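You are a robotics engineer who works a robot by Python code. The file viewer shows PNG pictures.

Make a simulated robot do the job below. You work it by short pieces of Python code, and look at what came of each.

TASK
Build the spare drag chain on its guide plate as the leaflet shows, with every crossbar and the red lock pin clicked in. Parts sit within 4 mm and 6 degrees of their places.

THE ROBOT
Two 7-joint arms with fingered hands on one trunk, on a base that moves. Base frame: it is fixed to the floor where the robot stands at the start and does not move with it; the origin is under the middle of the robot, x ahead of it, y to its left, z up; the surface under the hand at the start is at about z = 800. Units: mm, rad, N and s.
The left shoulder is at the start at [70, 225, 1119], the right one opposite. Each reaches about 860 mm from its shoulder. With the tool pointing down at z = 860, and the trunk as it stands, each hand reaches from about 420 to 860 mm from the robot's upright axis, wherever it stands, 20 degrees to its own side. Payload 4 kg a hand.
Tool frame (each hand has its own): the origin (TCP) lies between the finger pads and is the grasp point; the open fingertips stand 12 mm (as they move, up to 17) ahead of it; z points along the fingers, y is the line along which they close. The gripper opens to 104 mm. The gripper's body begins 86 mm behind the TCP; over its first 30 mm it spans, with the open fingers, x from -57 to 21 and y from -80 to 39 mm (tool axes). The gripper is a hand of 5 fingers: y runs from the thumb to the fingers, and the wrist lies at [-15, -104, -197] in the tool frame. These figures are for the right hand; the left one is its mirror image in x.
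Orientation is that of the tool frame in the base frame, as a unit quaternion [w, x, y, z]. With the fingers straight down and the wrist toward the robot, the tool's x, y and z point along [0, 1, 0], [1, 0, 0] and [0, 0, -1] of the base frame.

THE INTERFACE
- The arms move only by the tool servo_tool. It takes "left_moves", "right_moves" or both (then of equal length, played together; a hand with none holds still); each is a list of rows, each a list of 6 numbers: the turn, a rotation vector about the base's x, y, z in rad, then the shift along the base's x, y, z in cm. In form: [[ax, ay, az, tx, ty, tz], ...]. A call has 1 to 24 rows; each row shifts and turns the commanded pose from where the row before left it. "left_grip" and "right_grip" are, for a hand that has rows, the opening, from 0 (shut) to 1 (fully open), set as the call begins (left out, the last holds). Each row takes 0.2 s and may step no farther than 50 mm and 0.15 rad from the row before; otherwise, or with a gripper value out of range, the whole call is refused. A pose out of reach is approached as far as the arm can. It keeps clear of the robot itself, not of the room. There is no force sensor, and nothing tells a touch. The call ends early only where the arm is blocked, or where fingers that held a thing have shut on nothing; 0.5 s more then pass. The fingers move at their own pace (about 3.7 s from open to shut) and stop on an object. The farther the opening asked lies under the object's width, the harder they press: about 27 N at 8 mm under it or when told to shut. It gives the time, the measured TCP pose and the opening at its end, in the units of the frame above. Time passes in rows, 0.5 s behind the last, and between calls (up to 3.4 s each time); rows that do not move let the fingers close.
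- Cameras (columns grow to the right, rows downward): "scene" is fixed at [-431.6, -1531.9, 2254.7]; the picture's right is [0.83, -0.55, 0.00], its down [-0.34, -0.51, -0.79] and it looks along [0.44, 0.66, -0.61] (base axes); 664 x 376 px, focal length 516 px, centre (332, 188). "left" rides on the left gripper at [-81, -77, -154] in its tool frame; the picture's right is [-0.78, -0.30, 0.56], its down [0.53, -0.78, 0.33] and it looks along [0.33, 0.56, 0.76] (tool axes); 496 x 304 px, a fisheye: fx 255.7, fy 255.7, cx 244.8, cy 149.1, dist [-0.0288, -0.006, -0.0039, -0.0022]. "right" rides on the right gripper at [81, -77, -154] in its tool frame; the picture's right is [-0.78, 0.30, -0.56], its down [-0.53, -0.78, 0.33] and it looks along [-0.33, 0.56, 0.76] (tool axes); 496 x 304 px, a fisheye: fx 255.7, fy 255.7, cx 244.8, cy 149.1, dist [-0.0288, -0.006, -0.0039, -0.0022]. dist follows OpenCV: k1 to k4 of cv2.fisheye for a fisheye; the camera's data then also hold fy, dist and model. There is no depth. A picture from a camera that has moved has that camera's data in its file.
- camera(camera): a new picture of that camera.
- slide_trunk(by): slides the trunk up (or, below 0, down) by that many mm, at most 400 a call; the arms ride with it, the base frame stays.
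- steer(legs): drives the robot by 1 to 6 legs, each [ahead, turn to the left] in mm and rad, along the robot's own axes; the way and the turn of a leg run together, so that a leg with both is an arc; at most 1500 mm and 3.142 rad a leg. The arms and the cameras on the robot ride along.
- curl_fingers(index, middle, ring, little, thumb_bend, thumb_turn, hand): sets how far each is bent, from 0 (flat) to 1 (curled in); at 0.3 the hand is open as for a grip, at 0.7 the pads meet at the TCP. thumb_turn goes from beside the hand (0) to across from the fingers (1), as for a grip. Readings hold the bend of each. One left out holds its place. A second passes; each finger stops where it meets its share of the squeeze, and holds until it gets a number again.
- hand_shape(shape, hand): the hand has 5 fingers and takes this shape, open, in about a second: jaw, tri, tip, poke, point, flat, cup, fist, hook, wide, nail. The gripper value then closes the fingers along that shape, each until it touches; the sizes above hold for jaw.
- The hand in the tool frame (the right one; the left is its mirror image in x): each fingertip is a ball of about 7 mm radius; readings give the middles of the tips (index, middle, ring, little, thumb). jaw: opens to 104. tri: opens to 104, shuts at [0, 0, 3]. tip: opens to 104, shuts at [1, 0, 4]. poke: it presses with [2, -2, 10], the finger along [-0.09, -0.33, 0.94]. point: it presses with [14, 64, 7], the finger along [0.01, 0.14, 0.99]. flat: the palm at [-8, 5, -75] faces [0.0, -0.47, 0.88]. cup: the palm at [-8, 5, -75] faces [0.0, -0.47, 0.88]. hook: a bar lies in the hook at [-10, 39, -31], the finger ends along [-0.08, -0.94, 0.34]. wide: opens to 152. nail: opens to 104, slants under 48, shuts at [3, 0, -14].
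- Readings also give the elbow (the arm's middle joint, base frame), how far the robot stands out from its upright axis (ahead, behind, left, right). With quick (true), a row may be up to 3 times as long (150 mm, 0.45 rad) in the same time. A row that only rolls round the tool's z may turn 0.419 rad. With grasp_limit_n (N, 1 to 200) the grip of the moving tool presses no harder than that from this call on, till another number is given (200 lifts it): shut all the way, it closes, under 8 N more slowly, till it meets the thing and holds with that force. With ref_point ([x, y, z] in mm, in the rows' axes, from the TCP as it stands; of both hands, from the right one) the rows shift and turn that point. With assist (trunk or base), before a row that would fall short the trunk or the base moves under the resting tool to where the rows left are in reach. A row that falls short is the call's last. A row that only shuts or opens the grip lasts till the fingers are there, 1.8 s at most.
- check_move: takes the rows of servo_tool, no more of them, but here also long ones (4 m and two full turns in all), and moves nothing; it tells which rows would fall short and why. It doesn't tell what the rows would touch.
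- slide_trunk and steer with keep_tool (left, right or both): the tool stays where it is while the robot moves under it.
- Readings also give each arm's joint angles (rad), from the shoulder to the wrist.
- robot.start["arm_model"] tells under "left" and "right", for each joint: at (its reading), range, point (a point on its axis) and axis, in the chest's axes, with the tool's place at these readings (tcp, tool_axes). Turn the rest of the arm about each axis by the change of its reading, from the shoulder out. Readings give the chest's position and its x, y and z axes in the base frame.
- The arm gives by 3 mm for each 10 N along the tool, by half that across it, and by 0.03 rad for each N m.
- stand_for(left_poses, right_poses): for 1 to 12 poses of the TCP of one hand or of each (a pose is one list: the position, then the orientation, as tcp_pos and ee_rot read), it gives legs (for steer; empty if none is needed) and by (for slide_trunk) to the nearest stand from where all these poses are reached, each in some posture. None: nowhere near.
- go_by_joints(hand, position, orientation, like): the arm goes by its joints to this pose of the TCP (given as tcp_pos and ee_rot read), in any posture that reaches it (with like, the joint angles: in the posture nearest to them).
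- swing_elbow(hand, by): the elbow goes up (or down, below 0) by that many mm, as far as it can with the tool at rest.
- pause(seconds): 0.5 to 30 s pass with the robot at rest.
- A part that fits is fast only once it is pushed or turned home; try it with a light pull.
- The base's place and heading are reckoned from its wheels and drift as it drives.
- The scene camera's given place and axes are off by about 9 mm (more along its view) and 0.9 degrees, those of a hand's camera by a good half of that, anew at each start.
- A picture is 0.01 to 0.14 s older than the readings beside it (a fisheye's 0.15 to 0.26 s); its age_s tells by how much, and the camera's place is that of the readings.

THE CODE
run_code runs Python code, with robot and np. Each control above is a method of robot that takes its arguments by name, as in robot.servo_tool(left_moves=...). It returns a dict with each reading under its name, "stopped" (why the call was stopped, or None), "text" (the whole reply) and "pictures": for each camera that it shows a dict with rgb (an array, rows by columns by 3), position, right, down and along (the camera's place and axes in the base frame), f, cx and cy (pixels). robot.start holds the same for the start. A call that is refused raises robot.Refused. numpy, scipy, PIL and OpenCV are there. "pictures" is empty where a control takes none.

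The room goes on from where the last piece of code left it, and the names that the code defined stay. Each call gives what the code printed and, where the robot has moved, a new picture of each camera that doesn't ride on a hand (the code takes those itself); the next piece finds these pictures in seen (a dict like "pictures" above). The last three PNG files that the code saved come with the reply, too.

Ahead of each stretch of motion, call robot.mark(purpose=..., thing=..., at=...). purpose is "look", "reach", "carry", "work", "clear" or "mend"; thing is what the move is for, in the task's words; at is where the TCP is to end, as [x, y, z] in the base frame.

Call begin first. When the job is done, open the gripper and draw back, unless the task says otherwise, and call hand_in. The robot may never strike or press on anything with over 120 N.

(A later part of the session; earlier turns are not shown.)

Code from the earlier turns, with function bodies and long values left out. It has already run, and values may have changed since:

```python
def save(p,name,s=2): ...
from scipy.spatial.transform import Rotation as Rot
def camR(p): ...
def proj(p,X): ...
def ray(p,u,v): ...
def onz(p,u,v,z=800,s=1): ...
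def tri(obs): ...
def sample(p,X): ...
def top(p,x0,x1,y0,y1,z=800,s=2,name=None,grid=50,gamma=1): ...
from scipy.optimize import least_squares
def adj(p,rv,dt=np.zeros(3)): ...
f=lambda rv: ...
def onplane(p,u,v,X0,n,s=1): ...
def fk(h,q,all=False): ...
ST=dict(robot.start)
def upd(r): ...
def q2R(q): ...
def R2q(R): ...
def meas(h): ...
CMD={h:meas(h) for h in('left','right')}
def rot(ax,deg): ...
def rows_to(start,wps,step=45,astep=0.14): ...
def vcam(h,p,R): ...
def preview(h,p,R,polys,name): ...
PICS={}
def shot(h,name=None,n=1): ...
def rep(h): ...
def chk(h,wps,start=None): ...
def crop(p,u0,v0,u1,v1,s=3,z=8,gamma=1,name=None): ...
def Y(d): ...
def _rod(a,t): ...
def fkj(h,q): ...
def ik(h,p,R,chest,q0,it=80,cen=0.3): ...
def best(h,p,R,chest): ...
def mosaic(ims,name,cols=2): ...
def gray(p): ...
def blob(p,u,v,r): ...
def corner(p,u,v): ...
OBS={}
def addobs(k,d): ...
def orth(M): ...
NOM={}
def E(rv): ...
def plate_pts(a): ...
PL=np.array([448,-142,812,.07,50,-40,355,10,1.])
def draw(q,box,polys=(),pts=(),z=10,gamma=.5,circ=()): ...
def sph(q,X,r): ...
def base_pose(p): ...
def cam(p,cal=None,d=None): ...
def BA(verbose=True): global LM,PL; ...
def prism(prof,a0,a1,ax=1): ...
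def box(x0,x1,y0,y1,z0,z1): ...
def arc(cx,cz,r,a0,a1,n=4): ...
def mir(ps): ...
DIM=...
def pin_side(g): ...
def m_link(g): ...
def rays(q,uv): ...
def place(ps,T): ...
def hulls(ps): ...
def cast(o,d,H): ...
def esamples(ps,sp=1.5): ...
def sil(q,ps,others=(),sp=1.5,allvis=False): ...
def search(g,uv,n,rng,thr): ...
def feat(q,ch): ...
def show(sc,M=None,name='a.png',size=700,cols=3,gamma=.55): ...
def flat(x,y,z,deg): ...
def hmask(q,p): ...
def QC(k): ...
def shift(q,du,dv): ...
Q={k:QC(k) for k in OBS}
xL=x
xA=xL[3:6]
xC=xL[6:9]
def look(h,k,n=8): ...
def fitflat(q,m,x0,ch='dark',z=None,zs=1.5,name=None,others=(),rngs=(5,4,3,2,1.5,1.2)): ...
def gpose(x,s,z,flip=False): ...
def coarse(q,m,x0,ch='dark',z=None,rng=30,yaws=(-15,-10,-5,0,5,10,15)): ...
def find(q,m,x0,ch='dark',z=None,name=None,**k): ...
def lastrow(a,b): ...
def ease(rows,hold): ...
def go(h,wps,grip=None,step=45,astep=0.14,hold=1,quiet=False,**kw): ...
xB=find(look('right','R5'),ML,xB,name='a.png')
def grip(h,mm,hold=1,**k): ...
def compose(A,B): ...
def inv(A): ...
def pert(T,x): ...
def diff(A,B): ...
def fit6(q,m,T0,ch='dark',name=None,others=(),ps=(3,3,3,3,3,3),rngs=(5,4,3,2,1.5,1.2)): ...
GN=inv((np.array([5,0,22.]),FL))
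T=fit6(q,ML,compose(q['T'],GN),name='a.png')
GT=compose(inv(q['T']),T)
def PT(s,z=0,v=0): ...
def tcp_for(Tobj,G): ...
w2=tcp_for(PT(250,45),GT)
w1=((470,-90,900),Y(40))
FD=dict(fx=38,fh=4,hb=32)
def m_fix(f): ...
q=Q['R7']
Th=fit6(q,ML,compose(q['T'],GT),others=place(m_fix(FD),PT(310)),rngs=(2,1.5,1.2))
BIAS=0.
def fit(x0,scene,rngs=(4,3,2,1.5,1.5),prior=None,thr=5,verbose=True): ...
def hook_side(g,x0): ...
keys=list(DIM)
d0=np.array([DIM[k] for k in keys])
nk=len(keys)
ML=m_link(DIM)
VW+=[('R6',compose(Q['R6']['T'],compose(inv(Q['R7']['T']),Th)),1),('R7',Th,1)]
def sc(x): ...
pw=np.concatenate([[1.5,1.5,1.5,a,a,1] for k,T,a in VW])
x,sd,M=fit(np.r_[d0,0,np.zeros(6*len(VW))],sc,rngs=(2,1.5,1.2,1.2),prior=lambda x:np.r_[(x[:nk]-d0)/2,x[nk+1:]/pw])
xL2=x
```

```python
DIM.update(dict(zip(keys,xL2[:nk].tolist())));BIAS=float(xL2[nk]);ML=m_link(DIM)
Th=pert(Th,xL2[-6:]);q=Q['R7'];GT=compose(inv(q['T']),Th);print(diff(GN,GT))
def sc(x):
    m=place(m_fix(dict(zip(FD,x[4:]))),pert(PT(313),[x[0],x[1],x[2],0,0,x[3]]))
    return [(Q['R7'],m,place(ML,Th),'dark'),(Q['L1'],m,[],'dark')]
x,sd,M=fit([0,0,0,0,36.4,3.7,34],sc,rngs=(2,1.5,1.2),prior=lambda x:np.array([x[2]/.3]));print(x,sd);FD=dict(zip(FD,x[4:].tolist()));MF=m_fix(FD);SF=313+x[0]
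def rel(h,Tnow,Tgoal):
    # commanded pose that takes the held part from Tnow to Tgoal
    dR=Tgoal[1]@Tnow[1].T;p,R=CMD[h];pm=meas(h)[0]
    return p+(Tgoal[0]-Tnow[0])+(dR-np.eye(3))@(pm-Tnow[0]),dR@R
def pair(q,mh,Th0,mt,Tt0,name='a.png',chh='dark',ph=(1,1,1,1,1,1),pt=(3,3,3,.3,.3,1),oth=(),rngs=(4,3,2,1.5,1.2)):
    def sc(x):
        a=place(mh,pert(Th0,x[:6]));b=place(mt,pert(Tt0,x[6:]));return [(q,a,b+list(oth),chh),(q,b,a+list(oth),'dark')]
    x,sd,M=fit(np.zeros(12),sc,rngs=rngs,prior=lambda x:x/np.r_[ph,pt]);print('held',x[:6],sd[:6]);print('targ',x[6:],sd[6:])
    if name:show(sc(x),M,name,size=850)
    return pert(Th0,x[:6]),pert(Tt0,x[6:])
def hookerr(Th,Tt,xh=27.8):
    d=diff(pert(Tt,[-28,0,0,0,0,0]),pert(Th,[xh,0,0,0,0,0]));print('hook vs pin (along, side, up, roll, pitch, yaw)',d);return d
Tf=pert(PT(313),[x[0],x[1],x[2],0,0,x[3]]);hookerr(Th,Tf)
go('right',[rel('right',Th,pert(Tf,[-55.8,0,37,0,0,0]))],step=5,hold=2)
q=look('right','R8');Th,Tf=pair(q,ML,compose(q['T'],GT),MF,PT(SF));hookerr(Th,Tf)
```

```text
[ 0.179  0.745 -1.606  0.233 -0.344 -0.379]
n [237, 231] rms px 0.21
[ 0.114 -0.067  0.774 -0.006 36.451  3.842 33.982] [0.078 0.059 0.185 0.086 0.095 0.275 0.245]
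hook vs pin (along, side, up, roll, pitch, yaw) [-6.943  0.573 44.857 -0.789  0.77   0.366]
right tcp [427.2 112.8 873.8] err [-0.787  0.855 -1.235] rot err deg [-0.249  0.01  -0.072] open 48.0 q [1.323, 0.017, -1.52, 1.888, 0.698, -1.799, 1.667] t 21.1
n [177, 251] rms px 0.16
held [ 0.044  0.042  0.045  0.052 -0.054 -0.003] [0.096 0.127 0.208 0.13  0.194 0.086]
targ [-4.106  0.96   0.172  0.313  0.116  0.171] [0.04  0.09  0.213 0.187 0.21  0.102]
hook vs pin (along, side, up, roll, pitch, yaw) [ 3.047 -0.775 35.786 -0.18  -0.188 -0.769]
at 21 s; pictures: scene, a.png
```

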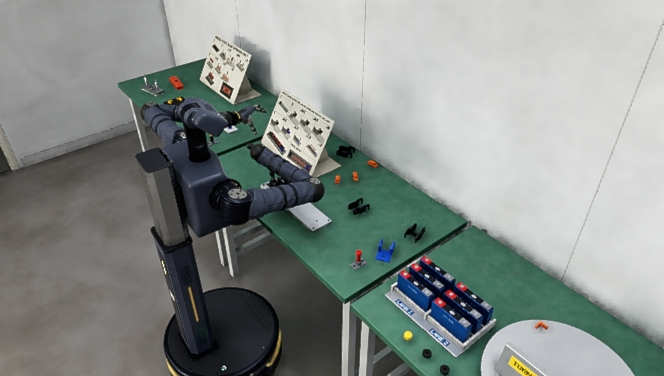

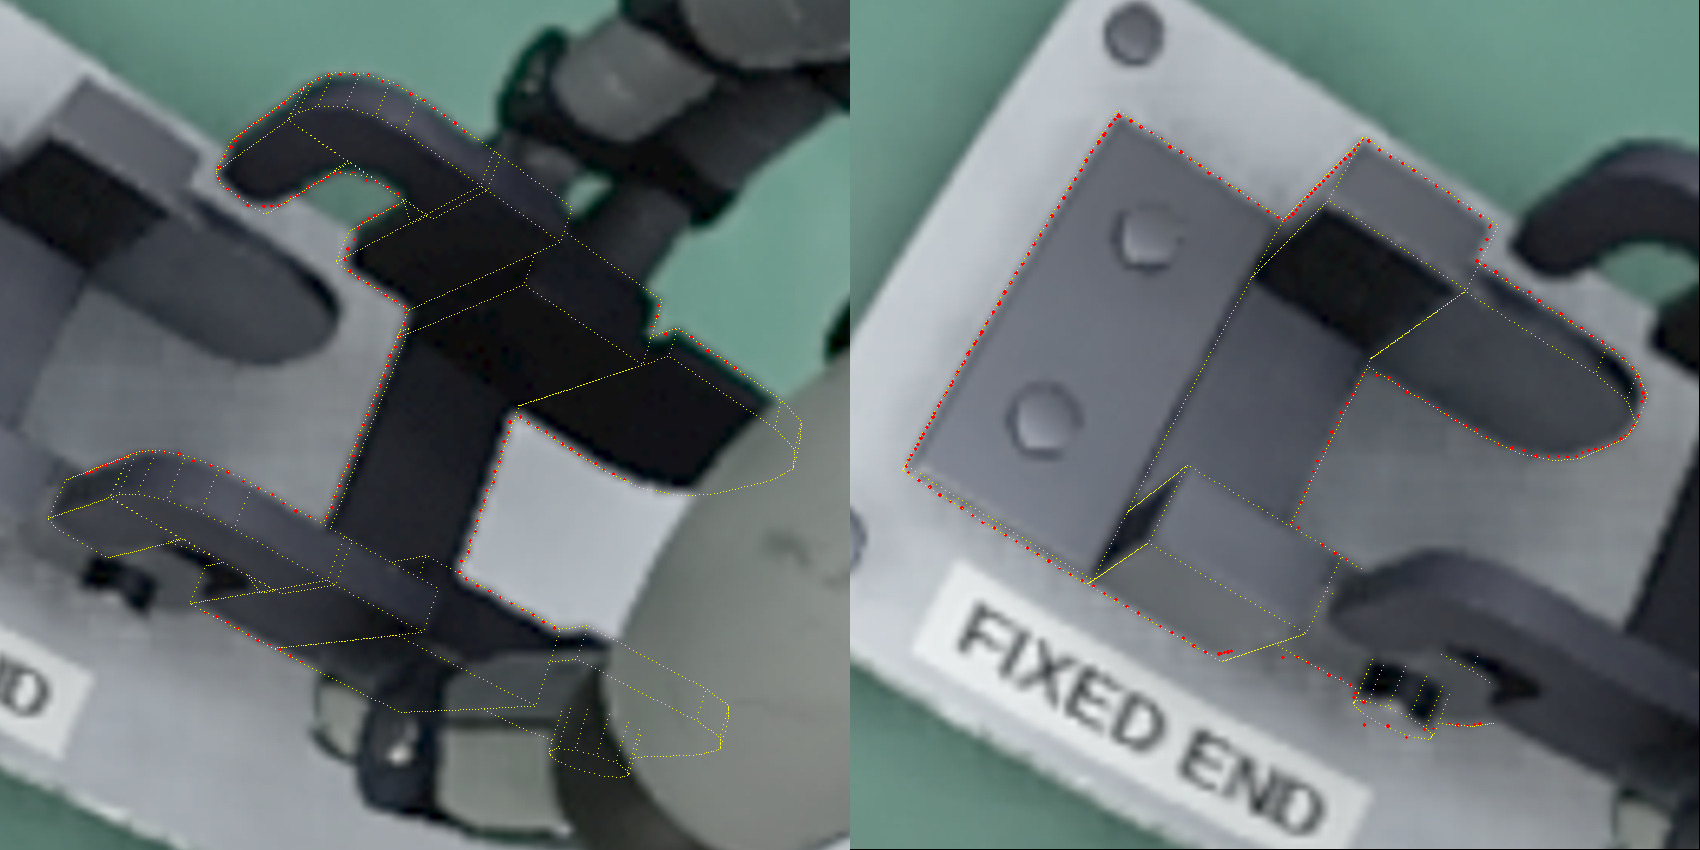

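```python
print(ST['chest position'],ST['chest axes'],ST['robot x, y, heading'])
upd(robot.pause(seconds=0.6));rep('right');print(ST['chest position'],ST['chest axes'],ST['robot x, y, heading'])
q=look('right','R9');Th,Tf=pair(q,ML,compose(q['T'],GT),MF,PT(SF-4),name=None);hookerr(Th,Tf)
for k in('R6','R7','R8','R9'):
    p=PICS[k];t,R=p['tcp'];tn,M=NOM[p['hand']];R2=orth(camR(p)).T@M;print(k,p['cmd'][0],t,p['position']-R2@tn,np.degrees(Rot.from_matrix(R2@R.T).as_rotvec()))
```

```text
[0.5, -0.5, 1118.1] [[1.0, 0.0, -0.0001], [0.0, 1.0, -0.0003], [0.0001, 0.0003, 1.0]] [-1.1, -1.5, 0.004]
right tcp [427.2 112.7 873.8] err [-0.787  0.755 -1.235] rot err deg [-0.249  0.01  -0.072] open 48.0 q [1.323, 0.017, -1.52, 1.888, 0.698, -1.799, 1.667] t 21.7
[0.6, -0.6, 1118.1] [[1.0, 0.0, -0.0002], [0.0, 1.0, -0.0002], [0.0002, 0.0002, 1.0]] [-1.1, -1.5, 0.004]
n [178, 251] rms px 0.16
held [ 0.019  0.046  0.05   0.054  0.018 -0.021] [0.096 0.129 0.211 0.131 0.194 0.086]
targ [-0.336  0.818 -0.334  0.318  0.17   0.173] [0.041 0.089 0.209 0.181 0.205 0.102]
hook vs pin (along, side, up, roll, pitch, yaw) [ 3.118 -0.624 36.238 -0.182 -0.169 -0.789]
R6 [ 541.141 -308.664  895.3  ] [ 541.3 -307.5  894.8] [ 541.06  -306.641  893.142] [ 0.036  0.019 -0.04 ]
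R7 [427.709 105.267 883.178] [426.1 108.2 882.6] [427.141 107.542 881.493] [ 0.069 -0.062 -0.019]
R8 [427.987 111.945 875.035] [427.2 112.8 873.8] [429.525 112.817 874.223] [ 0.082 -0.111  0.039]
R9 [427.987 111.945 875.035] [427.2 112.7 873.8] [429.574 112.683 874.217] [ 0.096 -0.119  0.059]
at 22 s; pictures: scene
```

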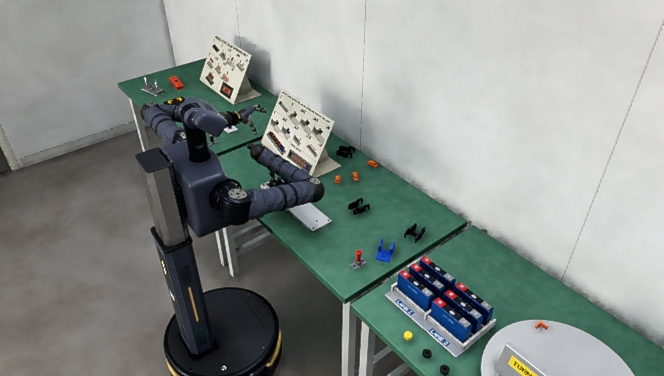

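```python
def ease(rows,hold):
    l=np.array(rows[-1]);m=max(np.linalg.norm(l[3:])/4.5,np.linalg.norm(l[:3])/.14)
    if m>.5 and len(rows)>1:
        l=l+rows[-2];rows=rows[:-2]+[(l*f).tolist() for f in(.44,.31,.18,.07)]
    elif m>.15: rows=rows[:-1]+[(l*f).tolist() for f in(.7,.3)]
    return rows+[[0.]*6]*hold
def level(T):
    return T[0],rot('z',np.degrees(np.arctan2(T[1][1,0],T[1][0,0])))
go('right',[rel('right',Th,pert(Tf,[-55.8,0,35.5,0,0,0]))],step=4,hold=1)
q=look('right','R10');Th,Tf=pair(q,ML,compose(q['T'],GT),MF,level(Tf));d=hookerr(Th,Tf)
```

```text
right tcp [427.2 109.  874. ] err [-0.773  0.109 -0.373] rot err deg [ 0.013 -0.239  0.111] open 47.9 q [1.323, 0.031, -1.522, 1.902, 0.698, -1.789, 1.655] t 22.5
n [173, 226] rms px 0.16
held [-0.355 -0.028  0.123  0.008 -0.108  0.824] [0.096 0.127 0.206 0.133 0.195 0.09 ]
targ [ 0.072 -0.226  0.707  0.194  0.084  0.066] [0.052 0.097 0.229 0.185 0.219 0.115]
hook vs pin (along, side, up, roll, pitch, yaw) [-0.945  0.517 35.922 -0.188 -0.282  0.962]
at 23 s; pictures: scene, a.png
```

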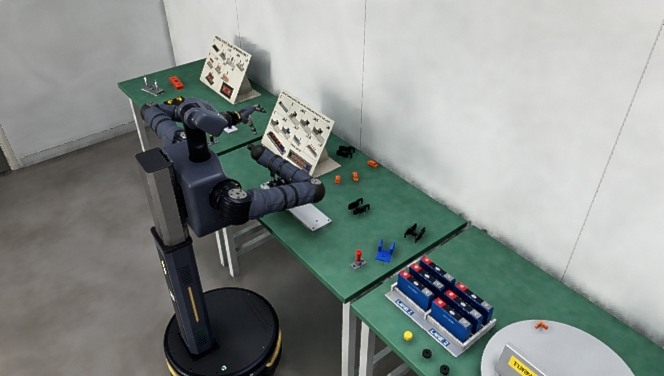

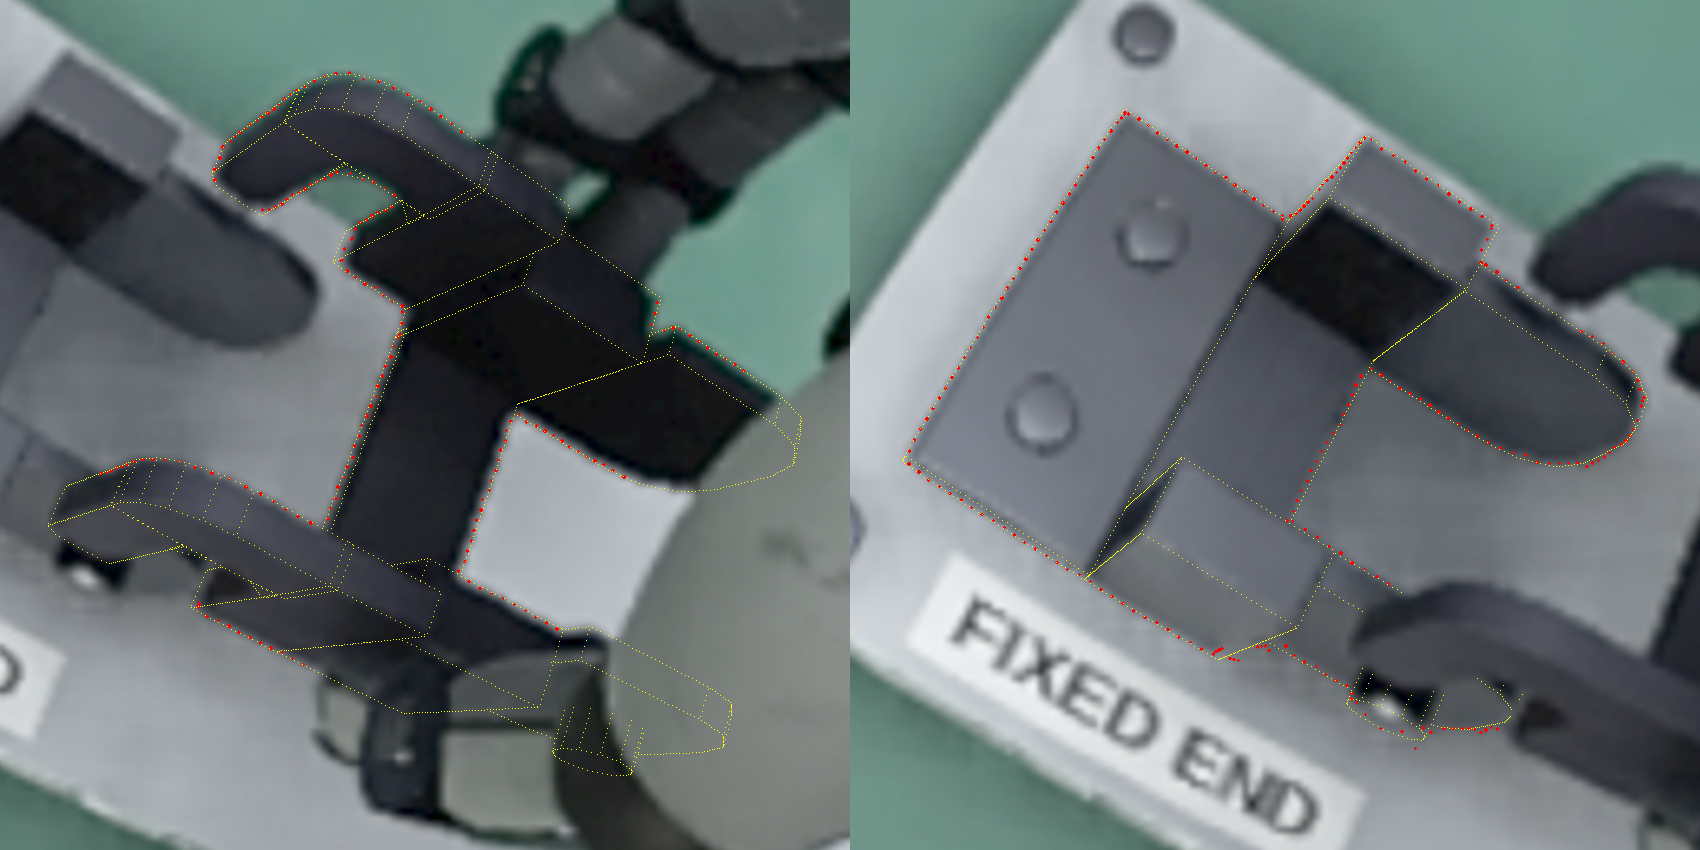

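```python
def step_to(up,d,gain=.8,pre=None,k=None,step=3,mh=None,mt=None,ch='dark',xh=27.8,oth=(),name='a.png',hold=1):
    global Th,Tf,GT,q
    GT=compose(inv(q['T']),Th)
    def goal(u):
        e=d*(1-gain);e[2]=u;return rel('right',Th,pert(pert(pert(Tf,[-28,0,0,0,0,0]),e),[-xh,0,0,0,0,0]))
    go('right',([goal(pre)] if pre else [])+[goal(up)],step=step,hold=hold)
    q=look('right',k or 'R%d'%(len(PICS)+100));Th,Tf=pair(q,mh or ML,compose(q['T'],GT),mt or ML,level(Tf),chh=ch,oth=oth,name=name);print(ST['right_fingertips'][:2],ST['right_fingertips'][4])
    return hookerr(Th,Tf,xh)
d=step_to(30,d,pre=35,mt=MF,step=2)
```

```text
right tcp [429.  110.9 867.2] err [ 0.937  1.171 -1.336] rot err deg [-0.331  0.01  -0.176] open 48.0 q [1.314, 0.021, -1.529, 1.885, 0.693, -1.794, 1.662] t 23.7
n [166, 250] rms px 0.15
held [ 0.248  0.078 -0.105  0.002 -0.254 -0.34 ] [0.098 0.129 0.211 0.142 0.23  0.12 ]
targ [ 0.589 -1.779 -2.163  0.251  0.103 -0.221] [0.039 0.094 0.23  0.187 0.212 0.104]
[[9.4, 30.9, 4.0], [-9.4, 31.2, 3.8]] [0.4, -33.8, 2.3]
hook vs pin (along, side, up, roll, pitch, yaw) [ 0.262 -0.062 31.087  0.181 -0.009 -0.215]
at 24 s; pictures: scene, a.png
```

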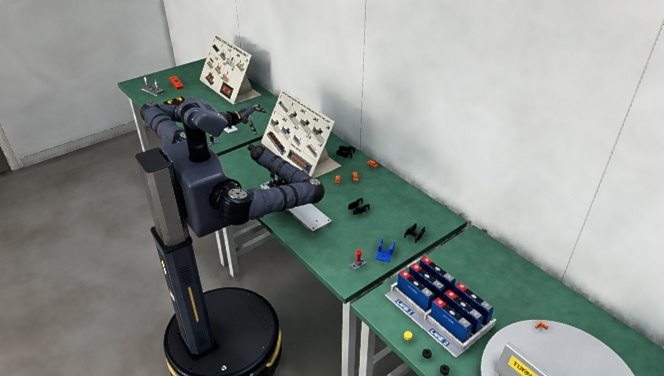

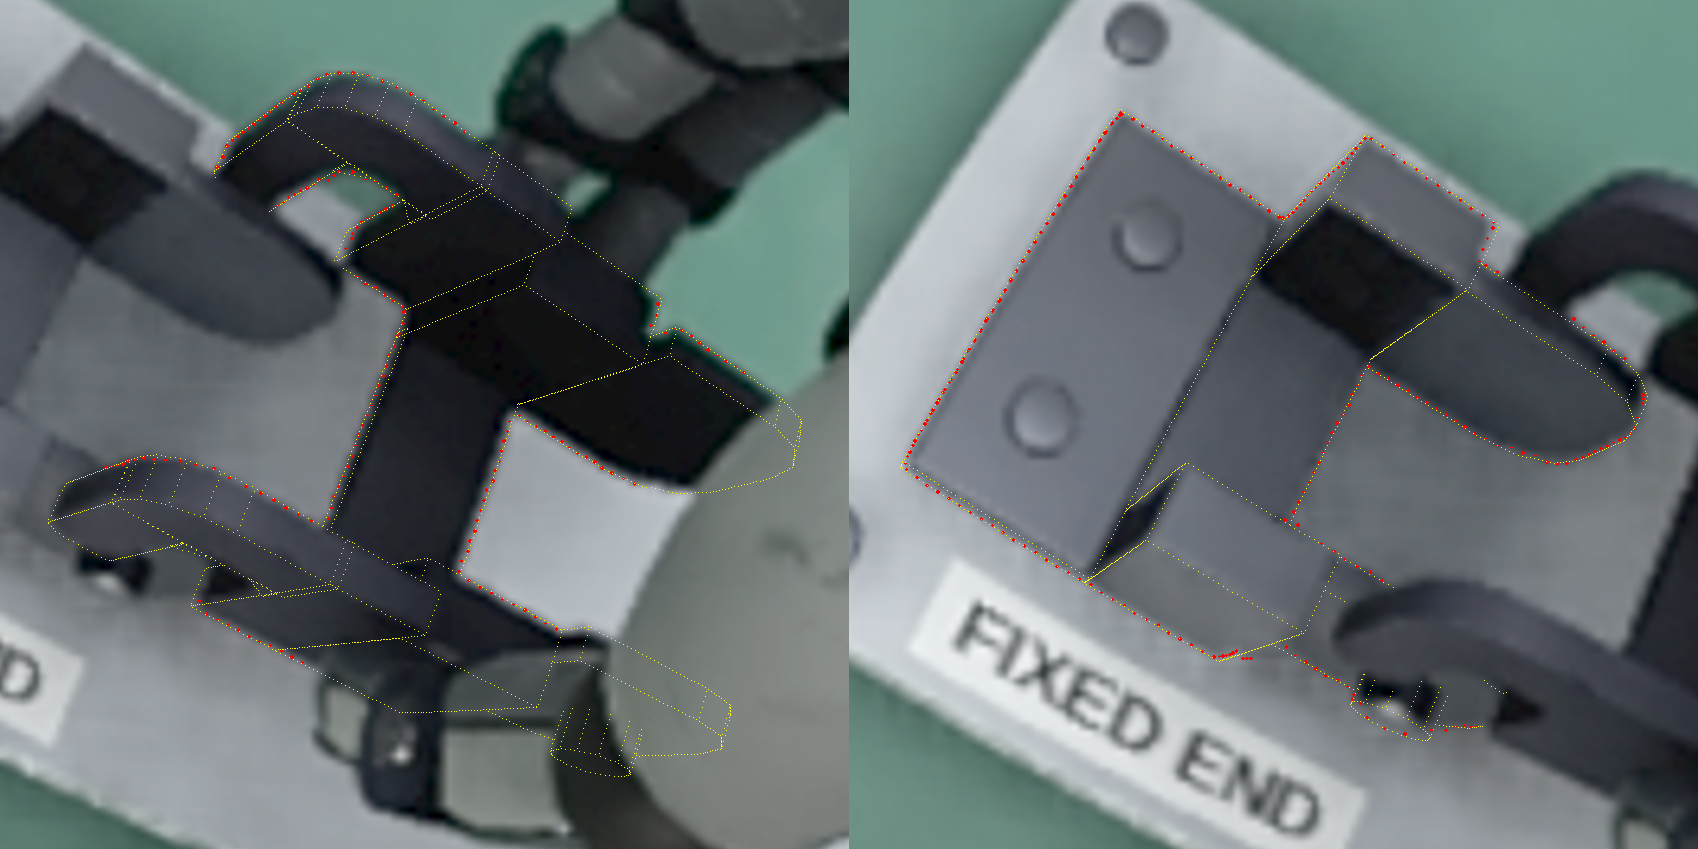

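```python
def base_pose(p):
    t,R=p['tcp']
    if 'tcp0' in p or 'cmd' not in p or p.get('contact'):return t,R
    return t*.2+p['cmd'][0]*.8,orth(R*.3+p['cmd'][1]*.7)
d=step_to(14,d,gain=.5,mt=MF,step=4)
if d[2]<15.5 and abs(d[4])<1.5: d=step_to(-.7,d,gain=.3,mt=MF,step=4)
```

```text
right tcp [427.4 110.2 850.6] err [-0.574  0.637 -0.853] rot err deg [-0.328 -0.062 -0.283] open 48.0 q [1.286, 0.024, -1.559, 1.876, 0.66, -1.773, 1.67] t 24.9
n [130, 206] rms px 0.13
held [ 0.13   0.049  0.042  0.109 -0.021 -0.117] [0.121 0.14  0.229 0.182 0.343 0.217]
targ [-0.752  1.071 -0.038  0.216 -0.091  0.164] [0.039 0.121 0.308 0.203 0.199 0.112]
[[9.4, 30.9, 4.0], [-9.4, 31.2, 3.8]] [0.4, -33.8, 2.3]
hook vs pin (along, side, up, roll, pitch, yaw) [ 0.189  0.106 15.439  0.19  -0.061 -0.297]
right tcp [428.4 109.4 838.7] err [ 0.441 -0.139  3.379] rot err deg [ 0.01   0.008 -0.372] open 48.0 q [1.265, 0.028, -1.58, 1.864, 0.63, -1.749, 1.674] t 26.2
n [113, 175] rms px 0.13
held [ 0.024  0.039  0.27   0.057 -0.012  0.152] [0.142 0.148 0.241 0.215 0.353 0.183]
targ [-0.397  0.159 -0.886  0.241 -0.001  0.109] [0.044 0.113 0.264 0.152 0.216 0.112]
[[9.4, 30.9, 4.0], [-9.4, 31.2, 3.8]] [0.4, -33.8, 2.3]
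hook vs pin (along, side, up, roll, pitch, yaw) [ 0.426 -0.109  1.307  0.177 -0.247 -0.19 ]
at 26 s; pictures: scene, a.png
```

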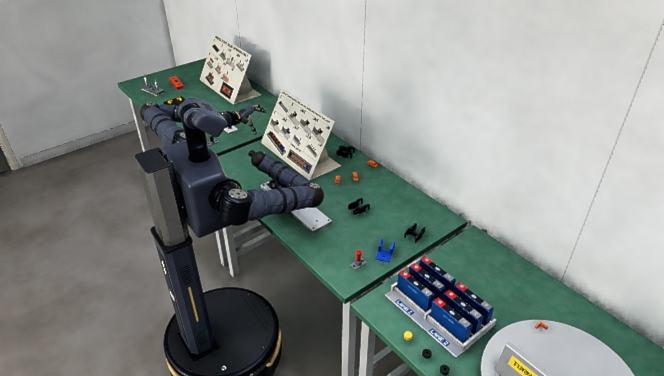

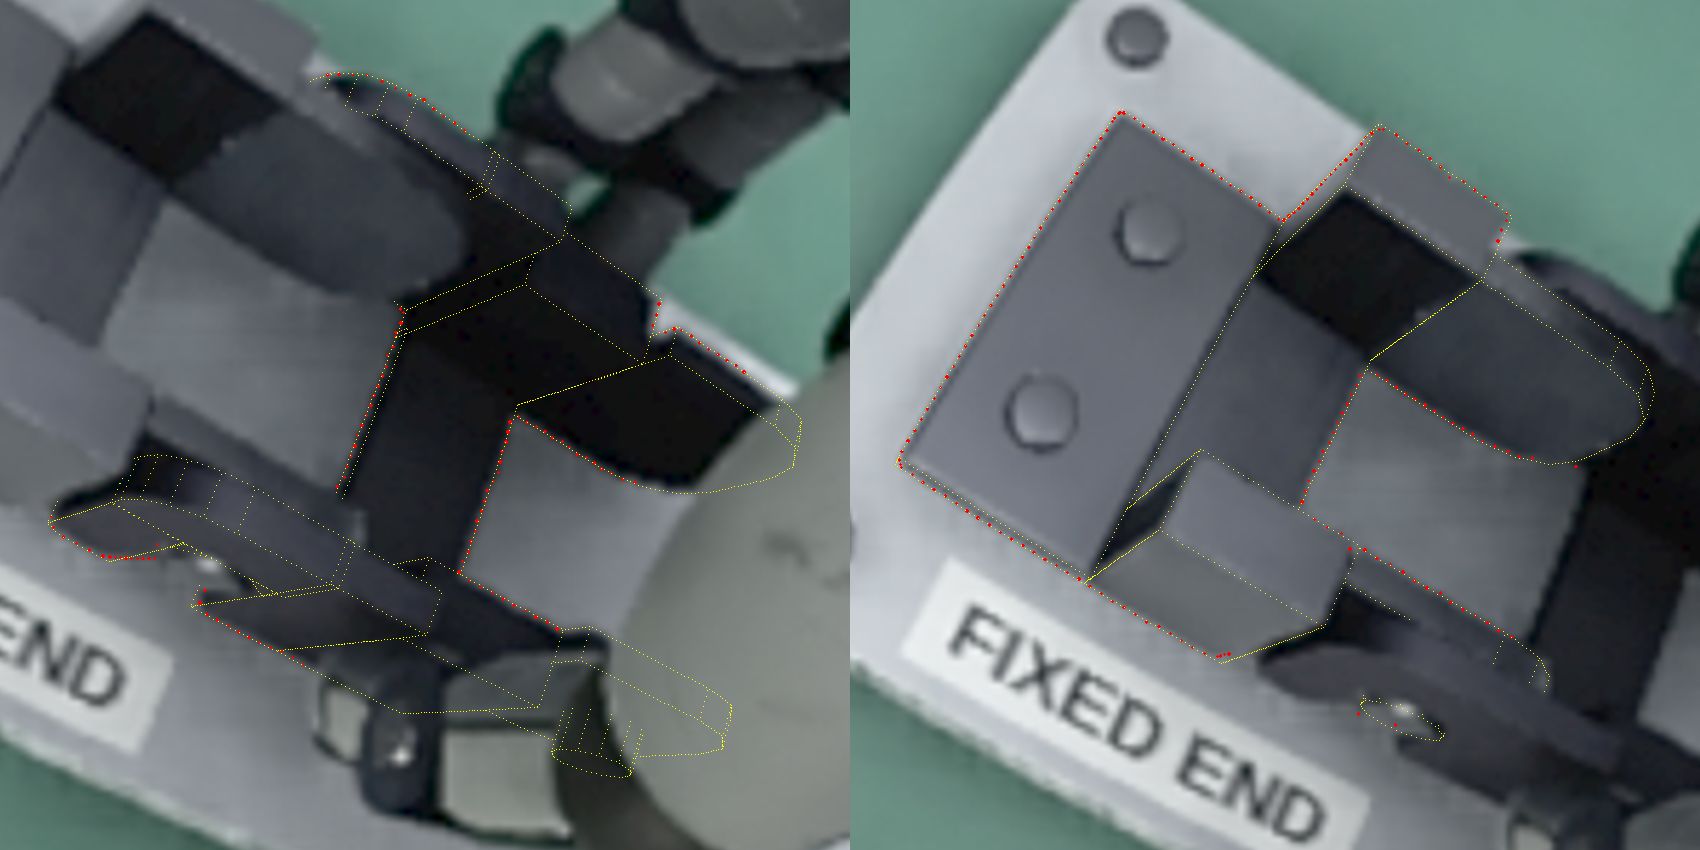

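```python
gA=gpose(xA,5,22);up1=(CMD['right'][0]+[0,0,50],None)
print(robot.check_move(right_moves=rows_to(CMD['right'],[up1,(gA[0]+[0,0,50],gA[1]),gA])[0])['text'])
robot.mark(purpose='clear',thing='first chain link',at=up1[0].tolist())
go('right',[(CMD['right'][0]+[0,0,1.5],None)],grip=.76,hold=1);print(ST['right_opening'])
go('right',[(CMD['right'][0]+[0,0,12],None,12),up1],step=25,hold=2)
q=look('right','P1');T1,Tf=pair(q,ML,pert(Tf,[-56,0,0,0,0,0]),MF,level(Tf),ph=(3,3,3,1,1,2));hookerr(T1,Tf);save(q,'b.png',3)
```

```text
every row is in reach
right fingertips at the last pose, as now bent (base frame): [[656.0, -207.0, 820.0], [638.0, -207.0, 820.0], [622.0, -172.0, 889.0], [611.0, -169.0, 894.0], [648.0, -142.0, 821.0]]
right tcp [427.9 109.6 835.9] err [-0.059  0.061 -0.921] rot err deg [-0.236  0.08  -0.373] open 63.3 q [1.264, 0.03, -1.583, 1.866, 0.63, -1.751, 1.674] t 27.1
63.3
right tcp [428.8 110.  884.6] err [ 0.841  0.461 -0.721] rot err deg [-0.236  0.081 -0.211] open 79.1 q [1.367, 0.017, -1.518, 1.894, 0.75, -1.801, 1.677] t 28.5
n [204, 218] rms px 0.15
held [ 0.559 -0.464  4.5    0.186  0.016 -0.257] [0.13  0.118 0.259 0.182 0.325 0.126]
targ [ 0.275  0.095  4.214  0.295 -0.098 -0.043] [0.041 0.12  0.317 0.161 0.213 0.113]
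hook vs pin (along, side, up, roll, pitch, yaw) [ 0.084 -0.721  0.326  0.131  0.112 -0.214]
at 29 s; pictures: scene, a.png, b.png
```

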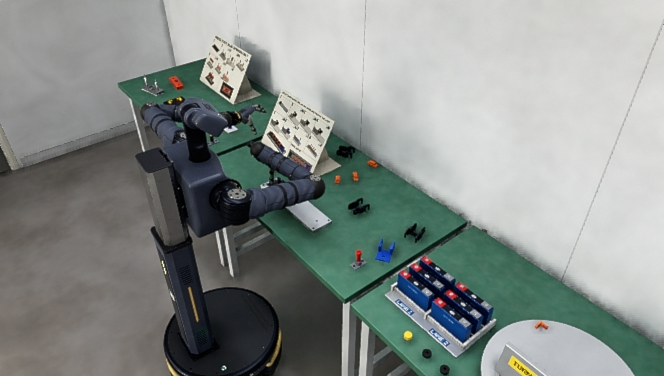

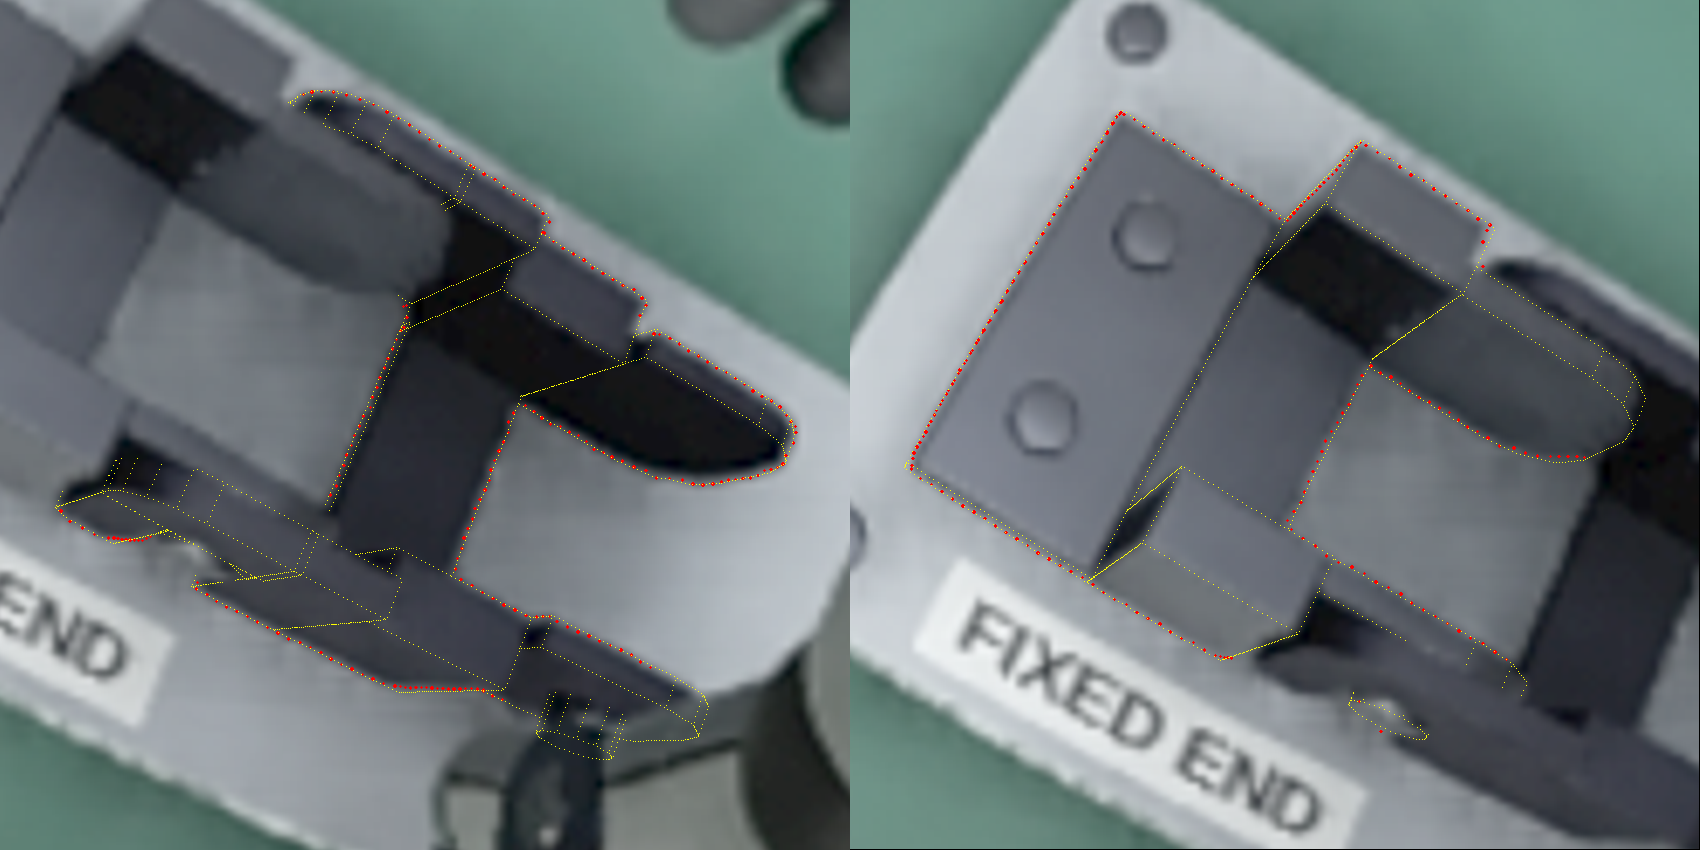

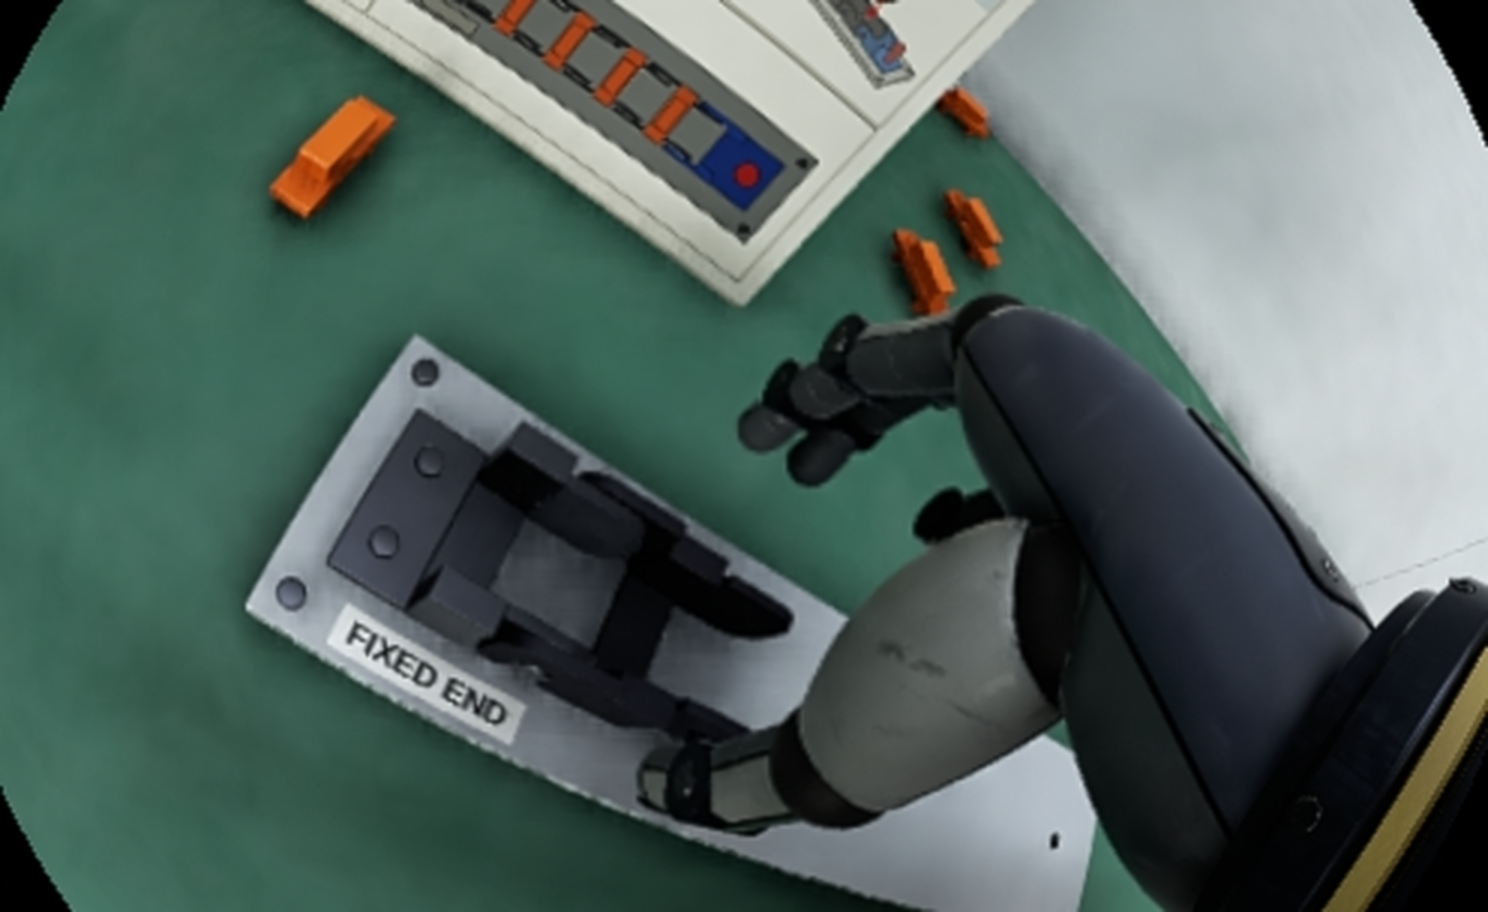

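```python
ZT=802.8;gA=gpose(xA,5,22)
robot.mark(purpose='reach',thing='second chain link',at=gA[0].tolist())
go('right',[(gA[0]+[-25,30,55],Y(-80)),(gA[0]+[0,0,35],gA[1])],hold=2)
q=look('right','A1');xA=find(q,ML,xA,name='a.png');save(q,'b.png',3)
```

```text
right tcp [ 645.8 -174.7  859.9] err [-1.167  1.478  0.1  ] rot err deg [ 0.004  0.344 -0.031] open 79.1 q [1.571, 0.178, -1.812, 0.941, 1.257, -1.834, 2.327] t 32.0
n [225] rms px 0.12
flat [ 641.333 -177.145   -1.232  802.089] [0.123 0.153 0.091 0.301]
at 32 s; pictures: scene, a.png, b.png
```

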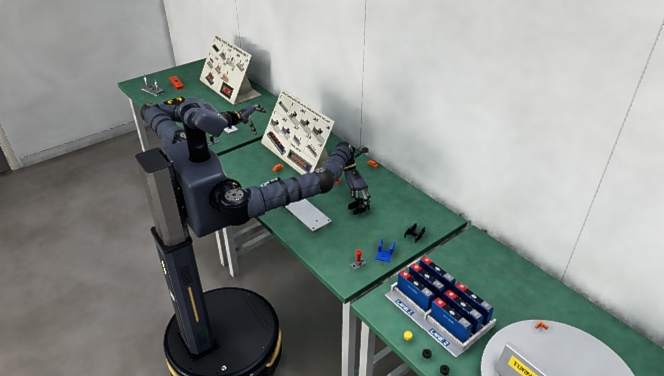

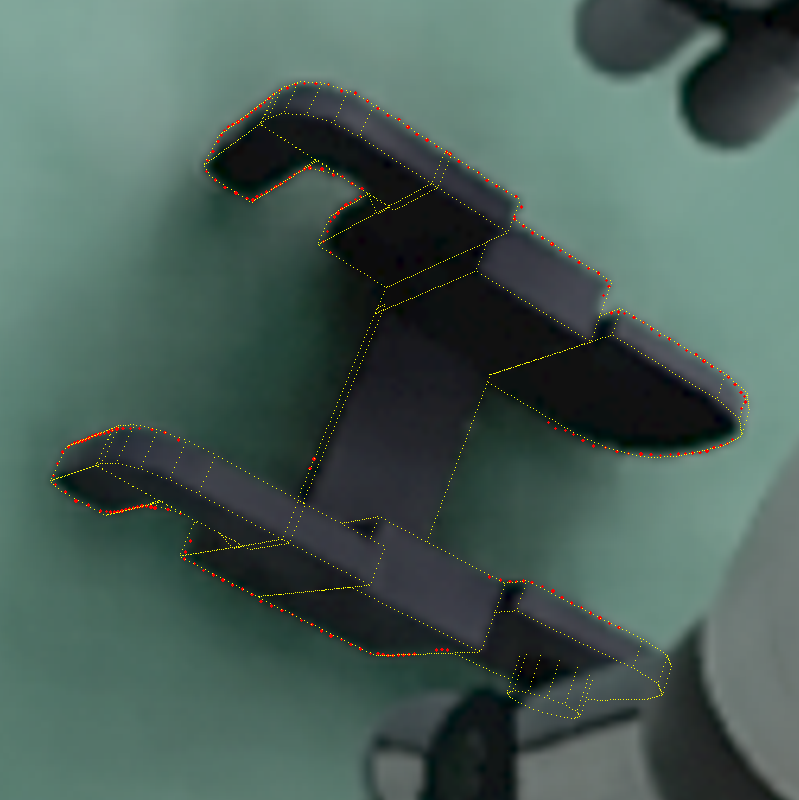

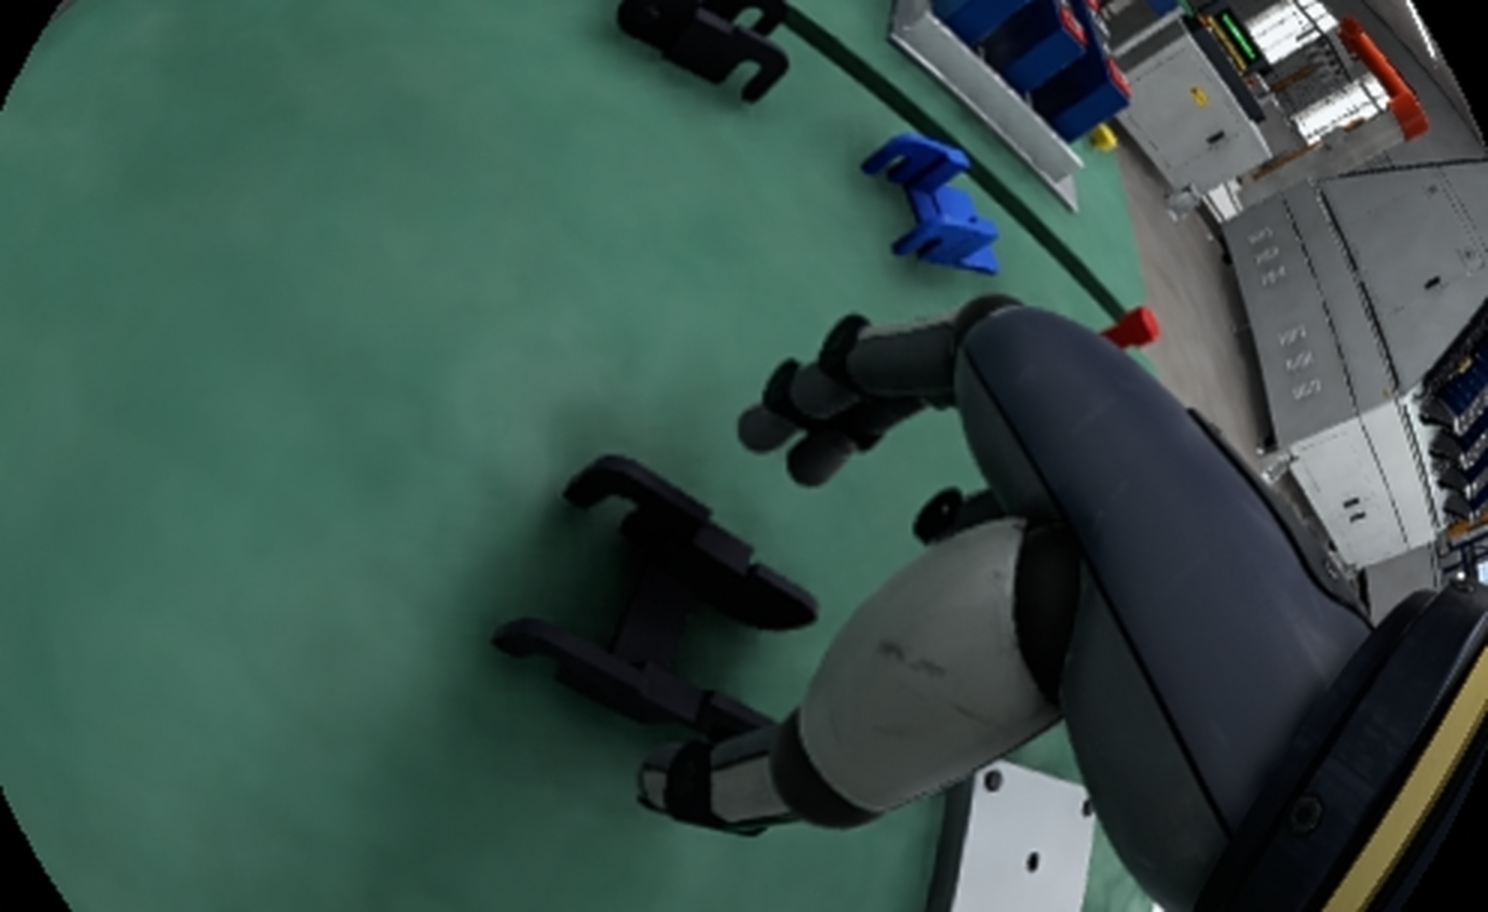

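```python
def pick_link(x,thing,k):
    g=gpose(x,5,21.5);robot.mark(purpose='reach',thing=thing,at=g[0].tolist())
    go('right',[g],step=15,hold=0)
    y=find(look('right',k,3),ML,x,rng=20,yaws=(-5,0,5))
    if np.hypot(*(y-x)[:2])>4 or abs(y[2]-x[2])>3:raise RuntimeError('moved')
    grip('right',44,hold=2)
pick_link(xA,'second chain link','A2')
GT0=GT;SF=309.5
w=tcp_for(PT(SF-112,41),GT)
robot.mark(purpose='carry',thing='second chain link',at=(w[0]-[0,0,41]).tolist())
go('right',[(CMD['right'][0]+[0,0,12],None,12),(CMD['right'][0]+[-15,15,50],Y(-83)),(w[0]+[12,-14,10],rot('z',-5)@w[1]),w+(12,)],hold=2)
q=look('right','A3');OT=place(MF,PT(SF))
Th,Tf=pair(q,ML,compose(q['T'],GT),ML,PT(SF-56),ph=(2,2,2,2,2,2),oth=OT,rngs=(5,4,3,2,1.5,1.2));d=hookerr(Th,Tf)
```

```text
right tcp [ 646.6 -178.1  824.7] err [ 0.268 -0.848  0.4  ] rot err deg [ 0.004  0.344 -0.143] open 79.1 q [1.508, 0.168, -1.819, 0.913, 1.223, -1.787, 2.339] t 33.1
n [137] rms px 0.12
flat [ 642.203 -176.931   -1.191  800.079] [0.167 0.282 0.14  0.412]
grip None 45.6 [[9.5, 30.5, 4.2], [-8.2, 30.0, 4.2], [-24.6, -7.2, -61.3], [-36.1, -8.2, -68.0], [0.0, -34.1, 2.8]] 34.8
right tcp [431.7  53.9 878.2] err [ 0.218 -0.413 -0.58 ] rot err deg [ 0.06   0.217 -0.15 ] open 47.2 q [1.709, 0.152, -1.833, 2.047, 0.956, -1.499, 1.916] t 38.8
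n [179, 220] rms px 0.16
held [0.529 0.736 1.306 0.15  0.592 0.325] [0.099 0.13  0.211 0.132 0.196 0.095]
targ [-1.554 -1.319  1.237  0.227  0.069  0.012] [0.066 0.09  0.202 0.155 0.223 0.113]
hook vs pin (along, side, up, roll, pitch, yaw) [ 1.757  2.348 40.636 -0.013  0.501  0.267]
at 39 s; pictures: scene, a.png
```

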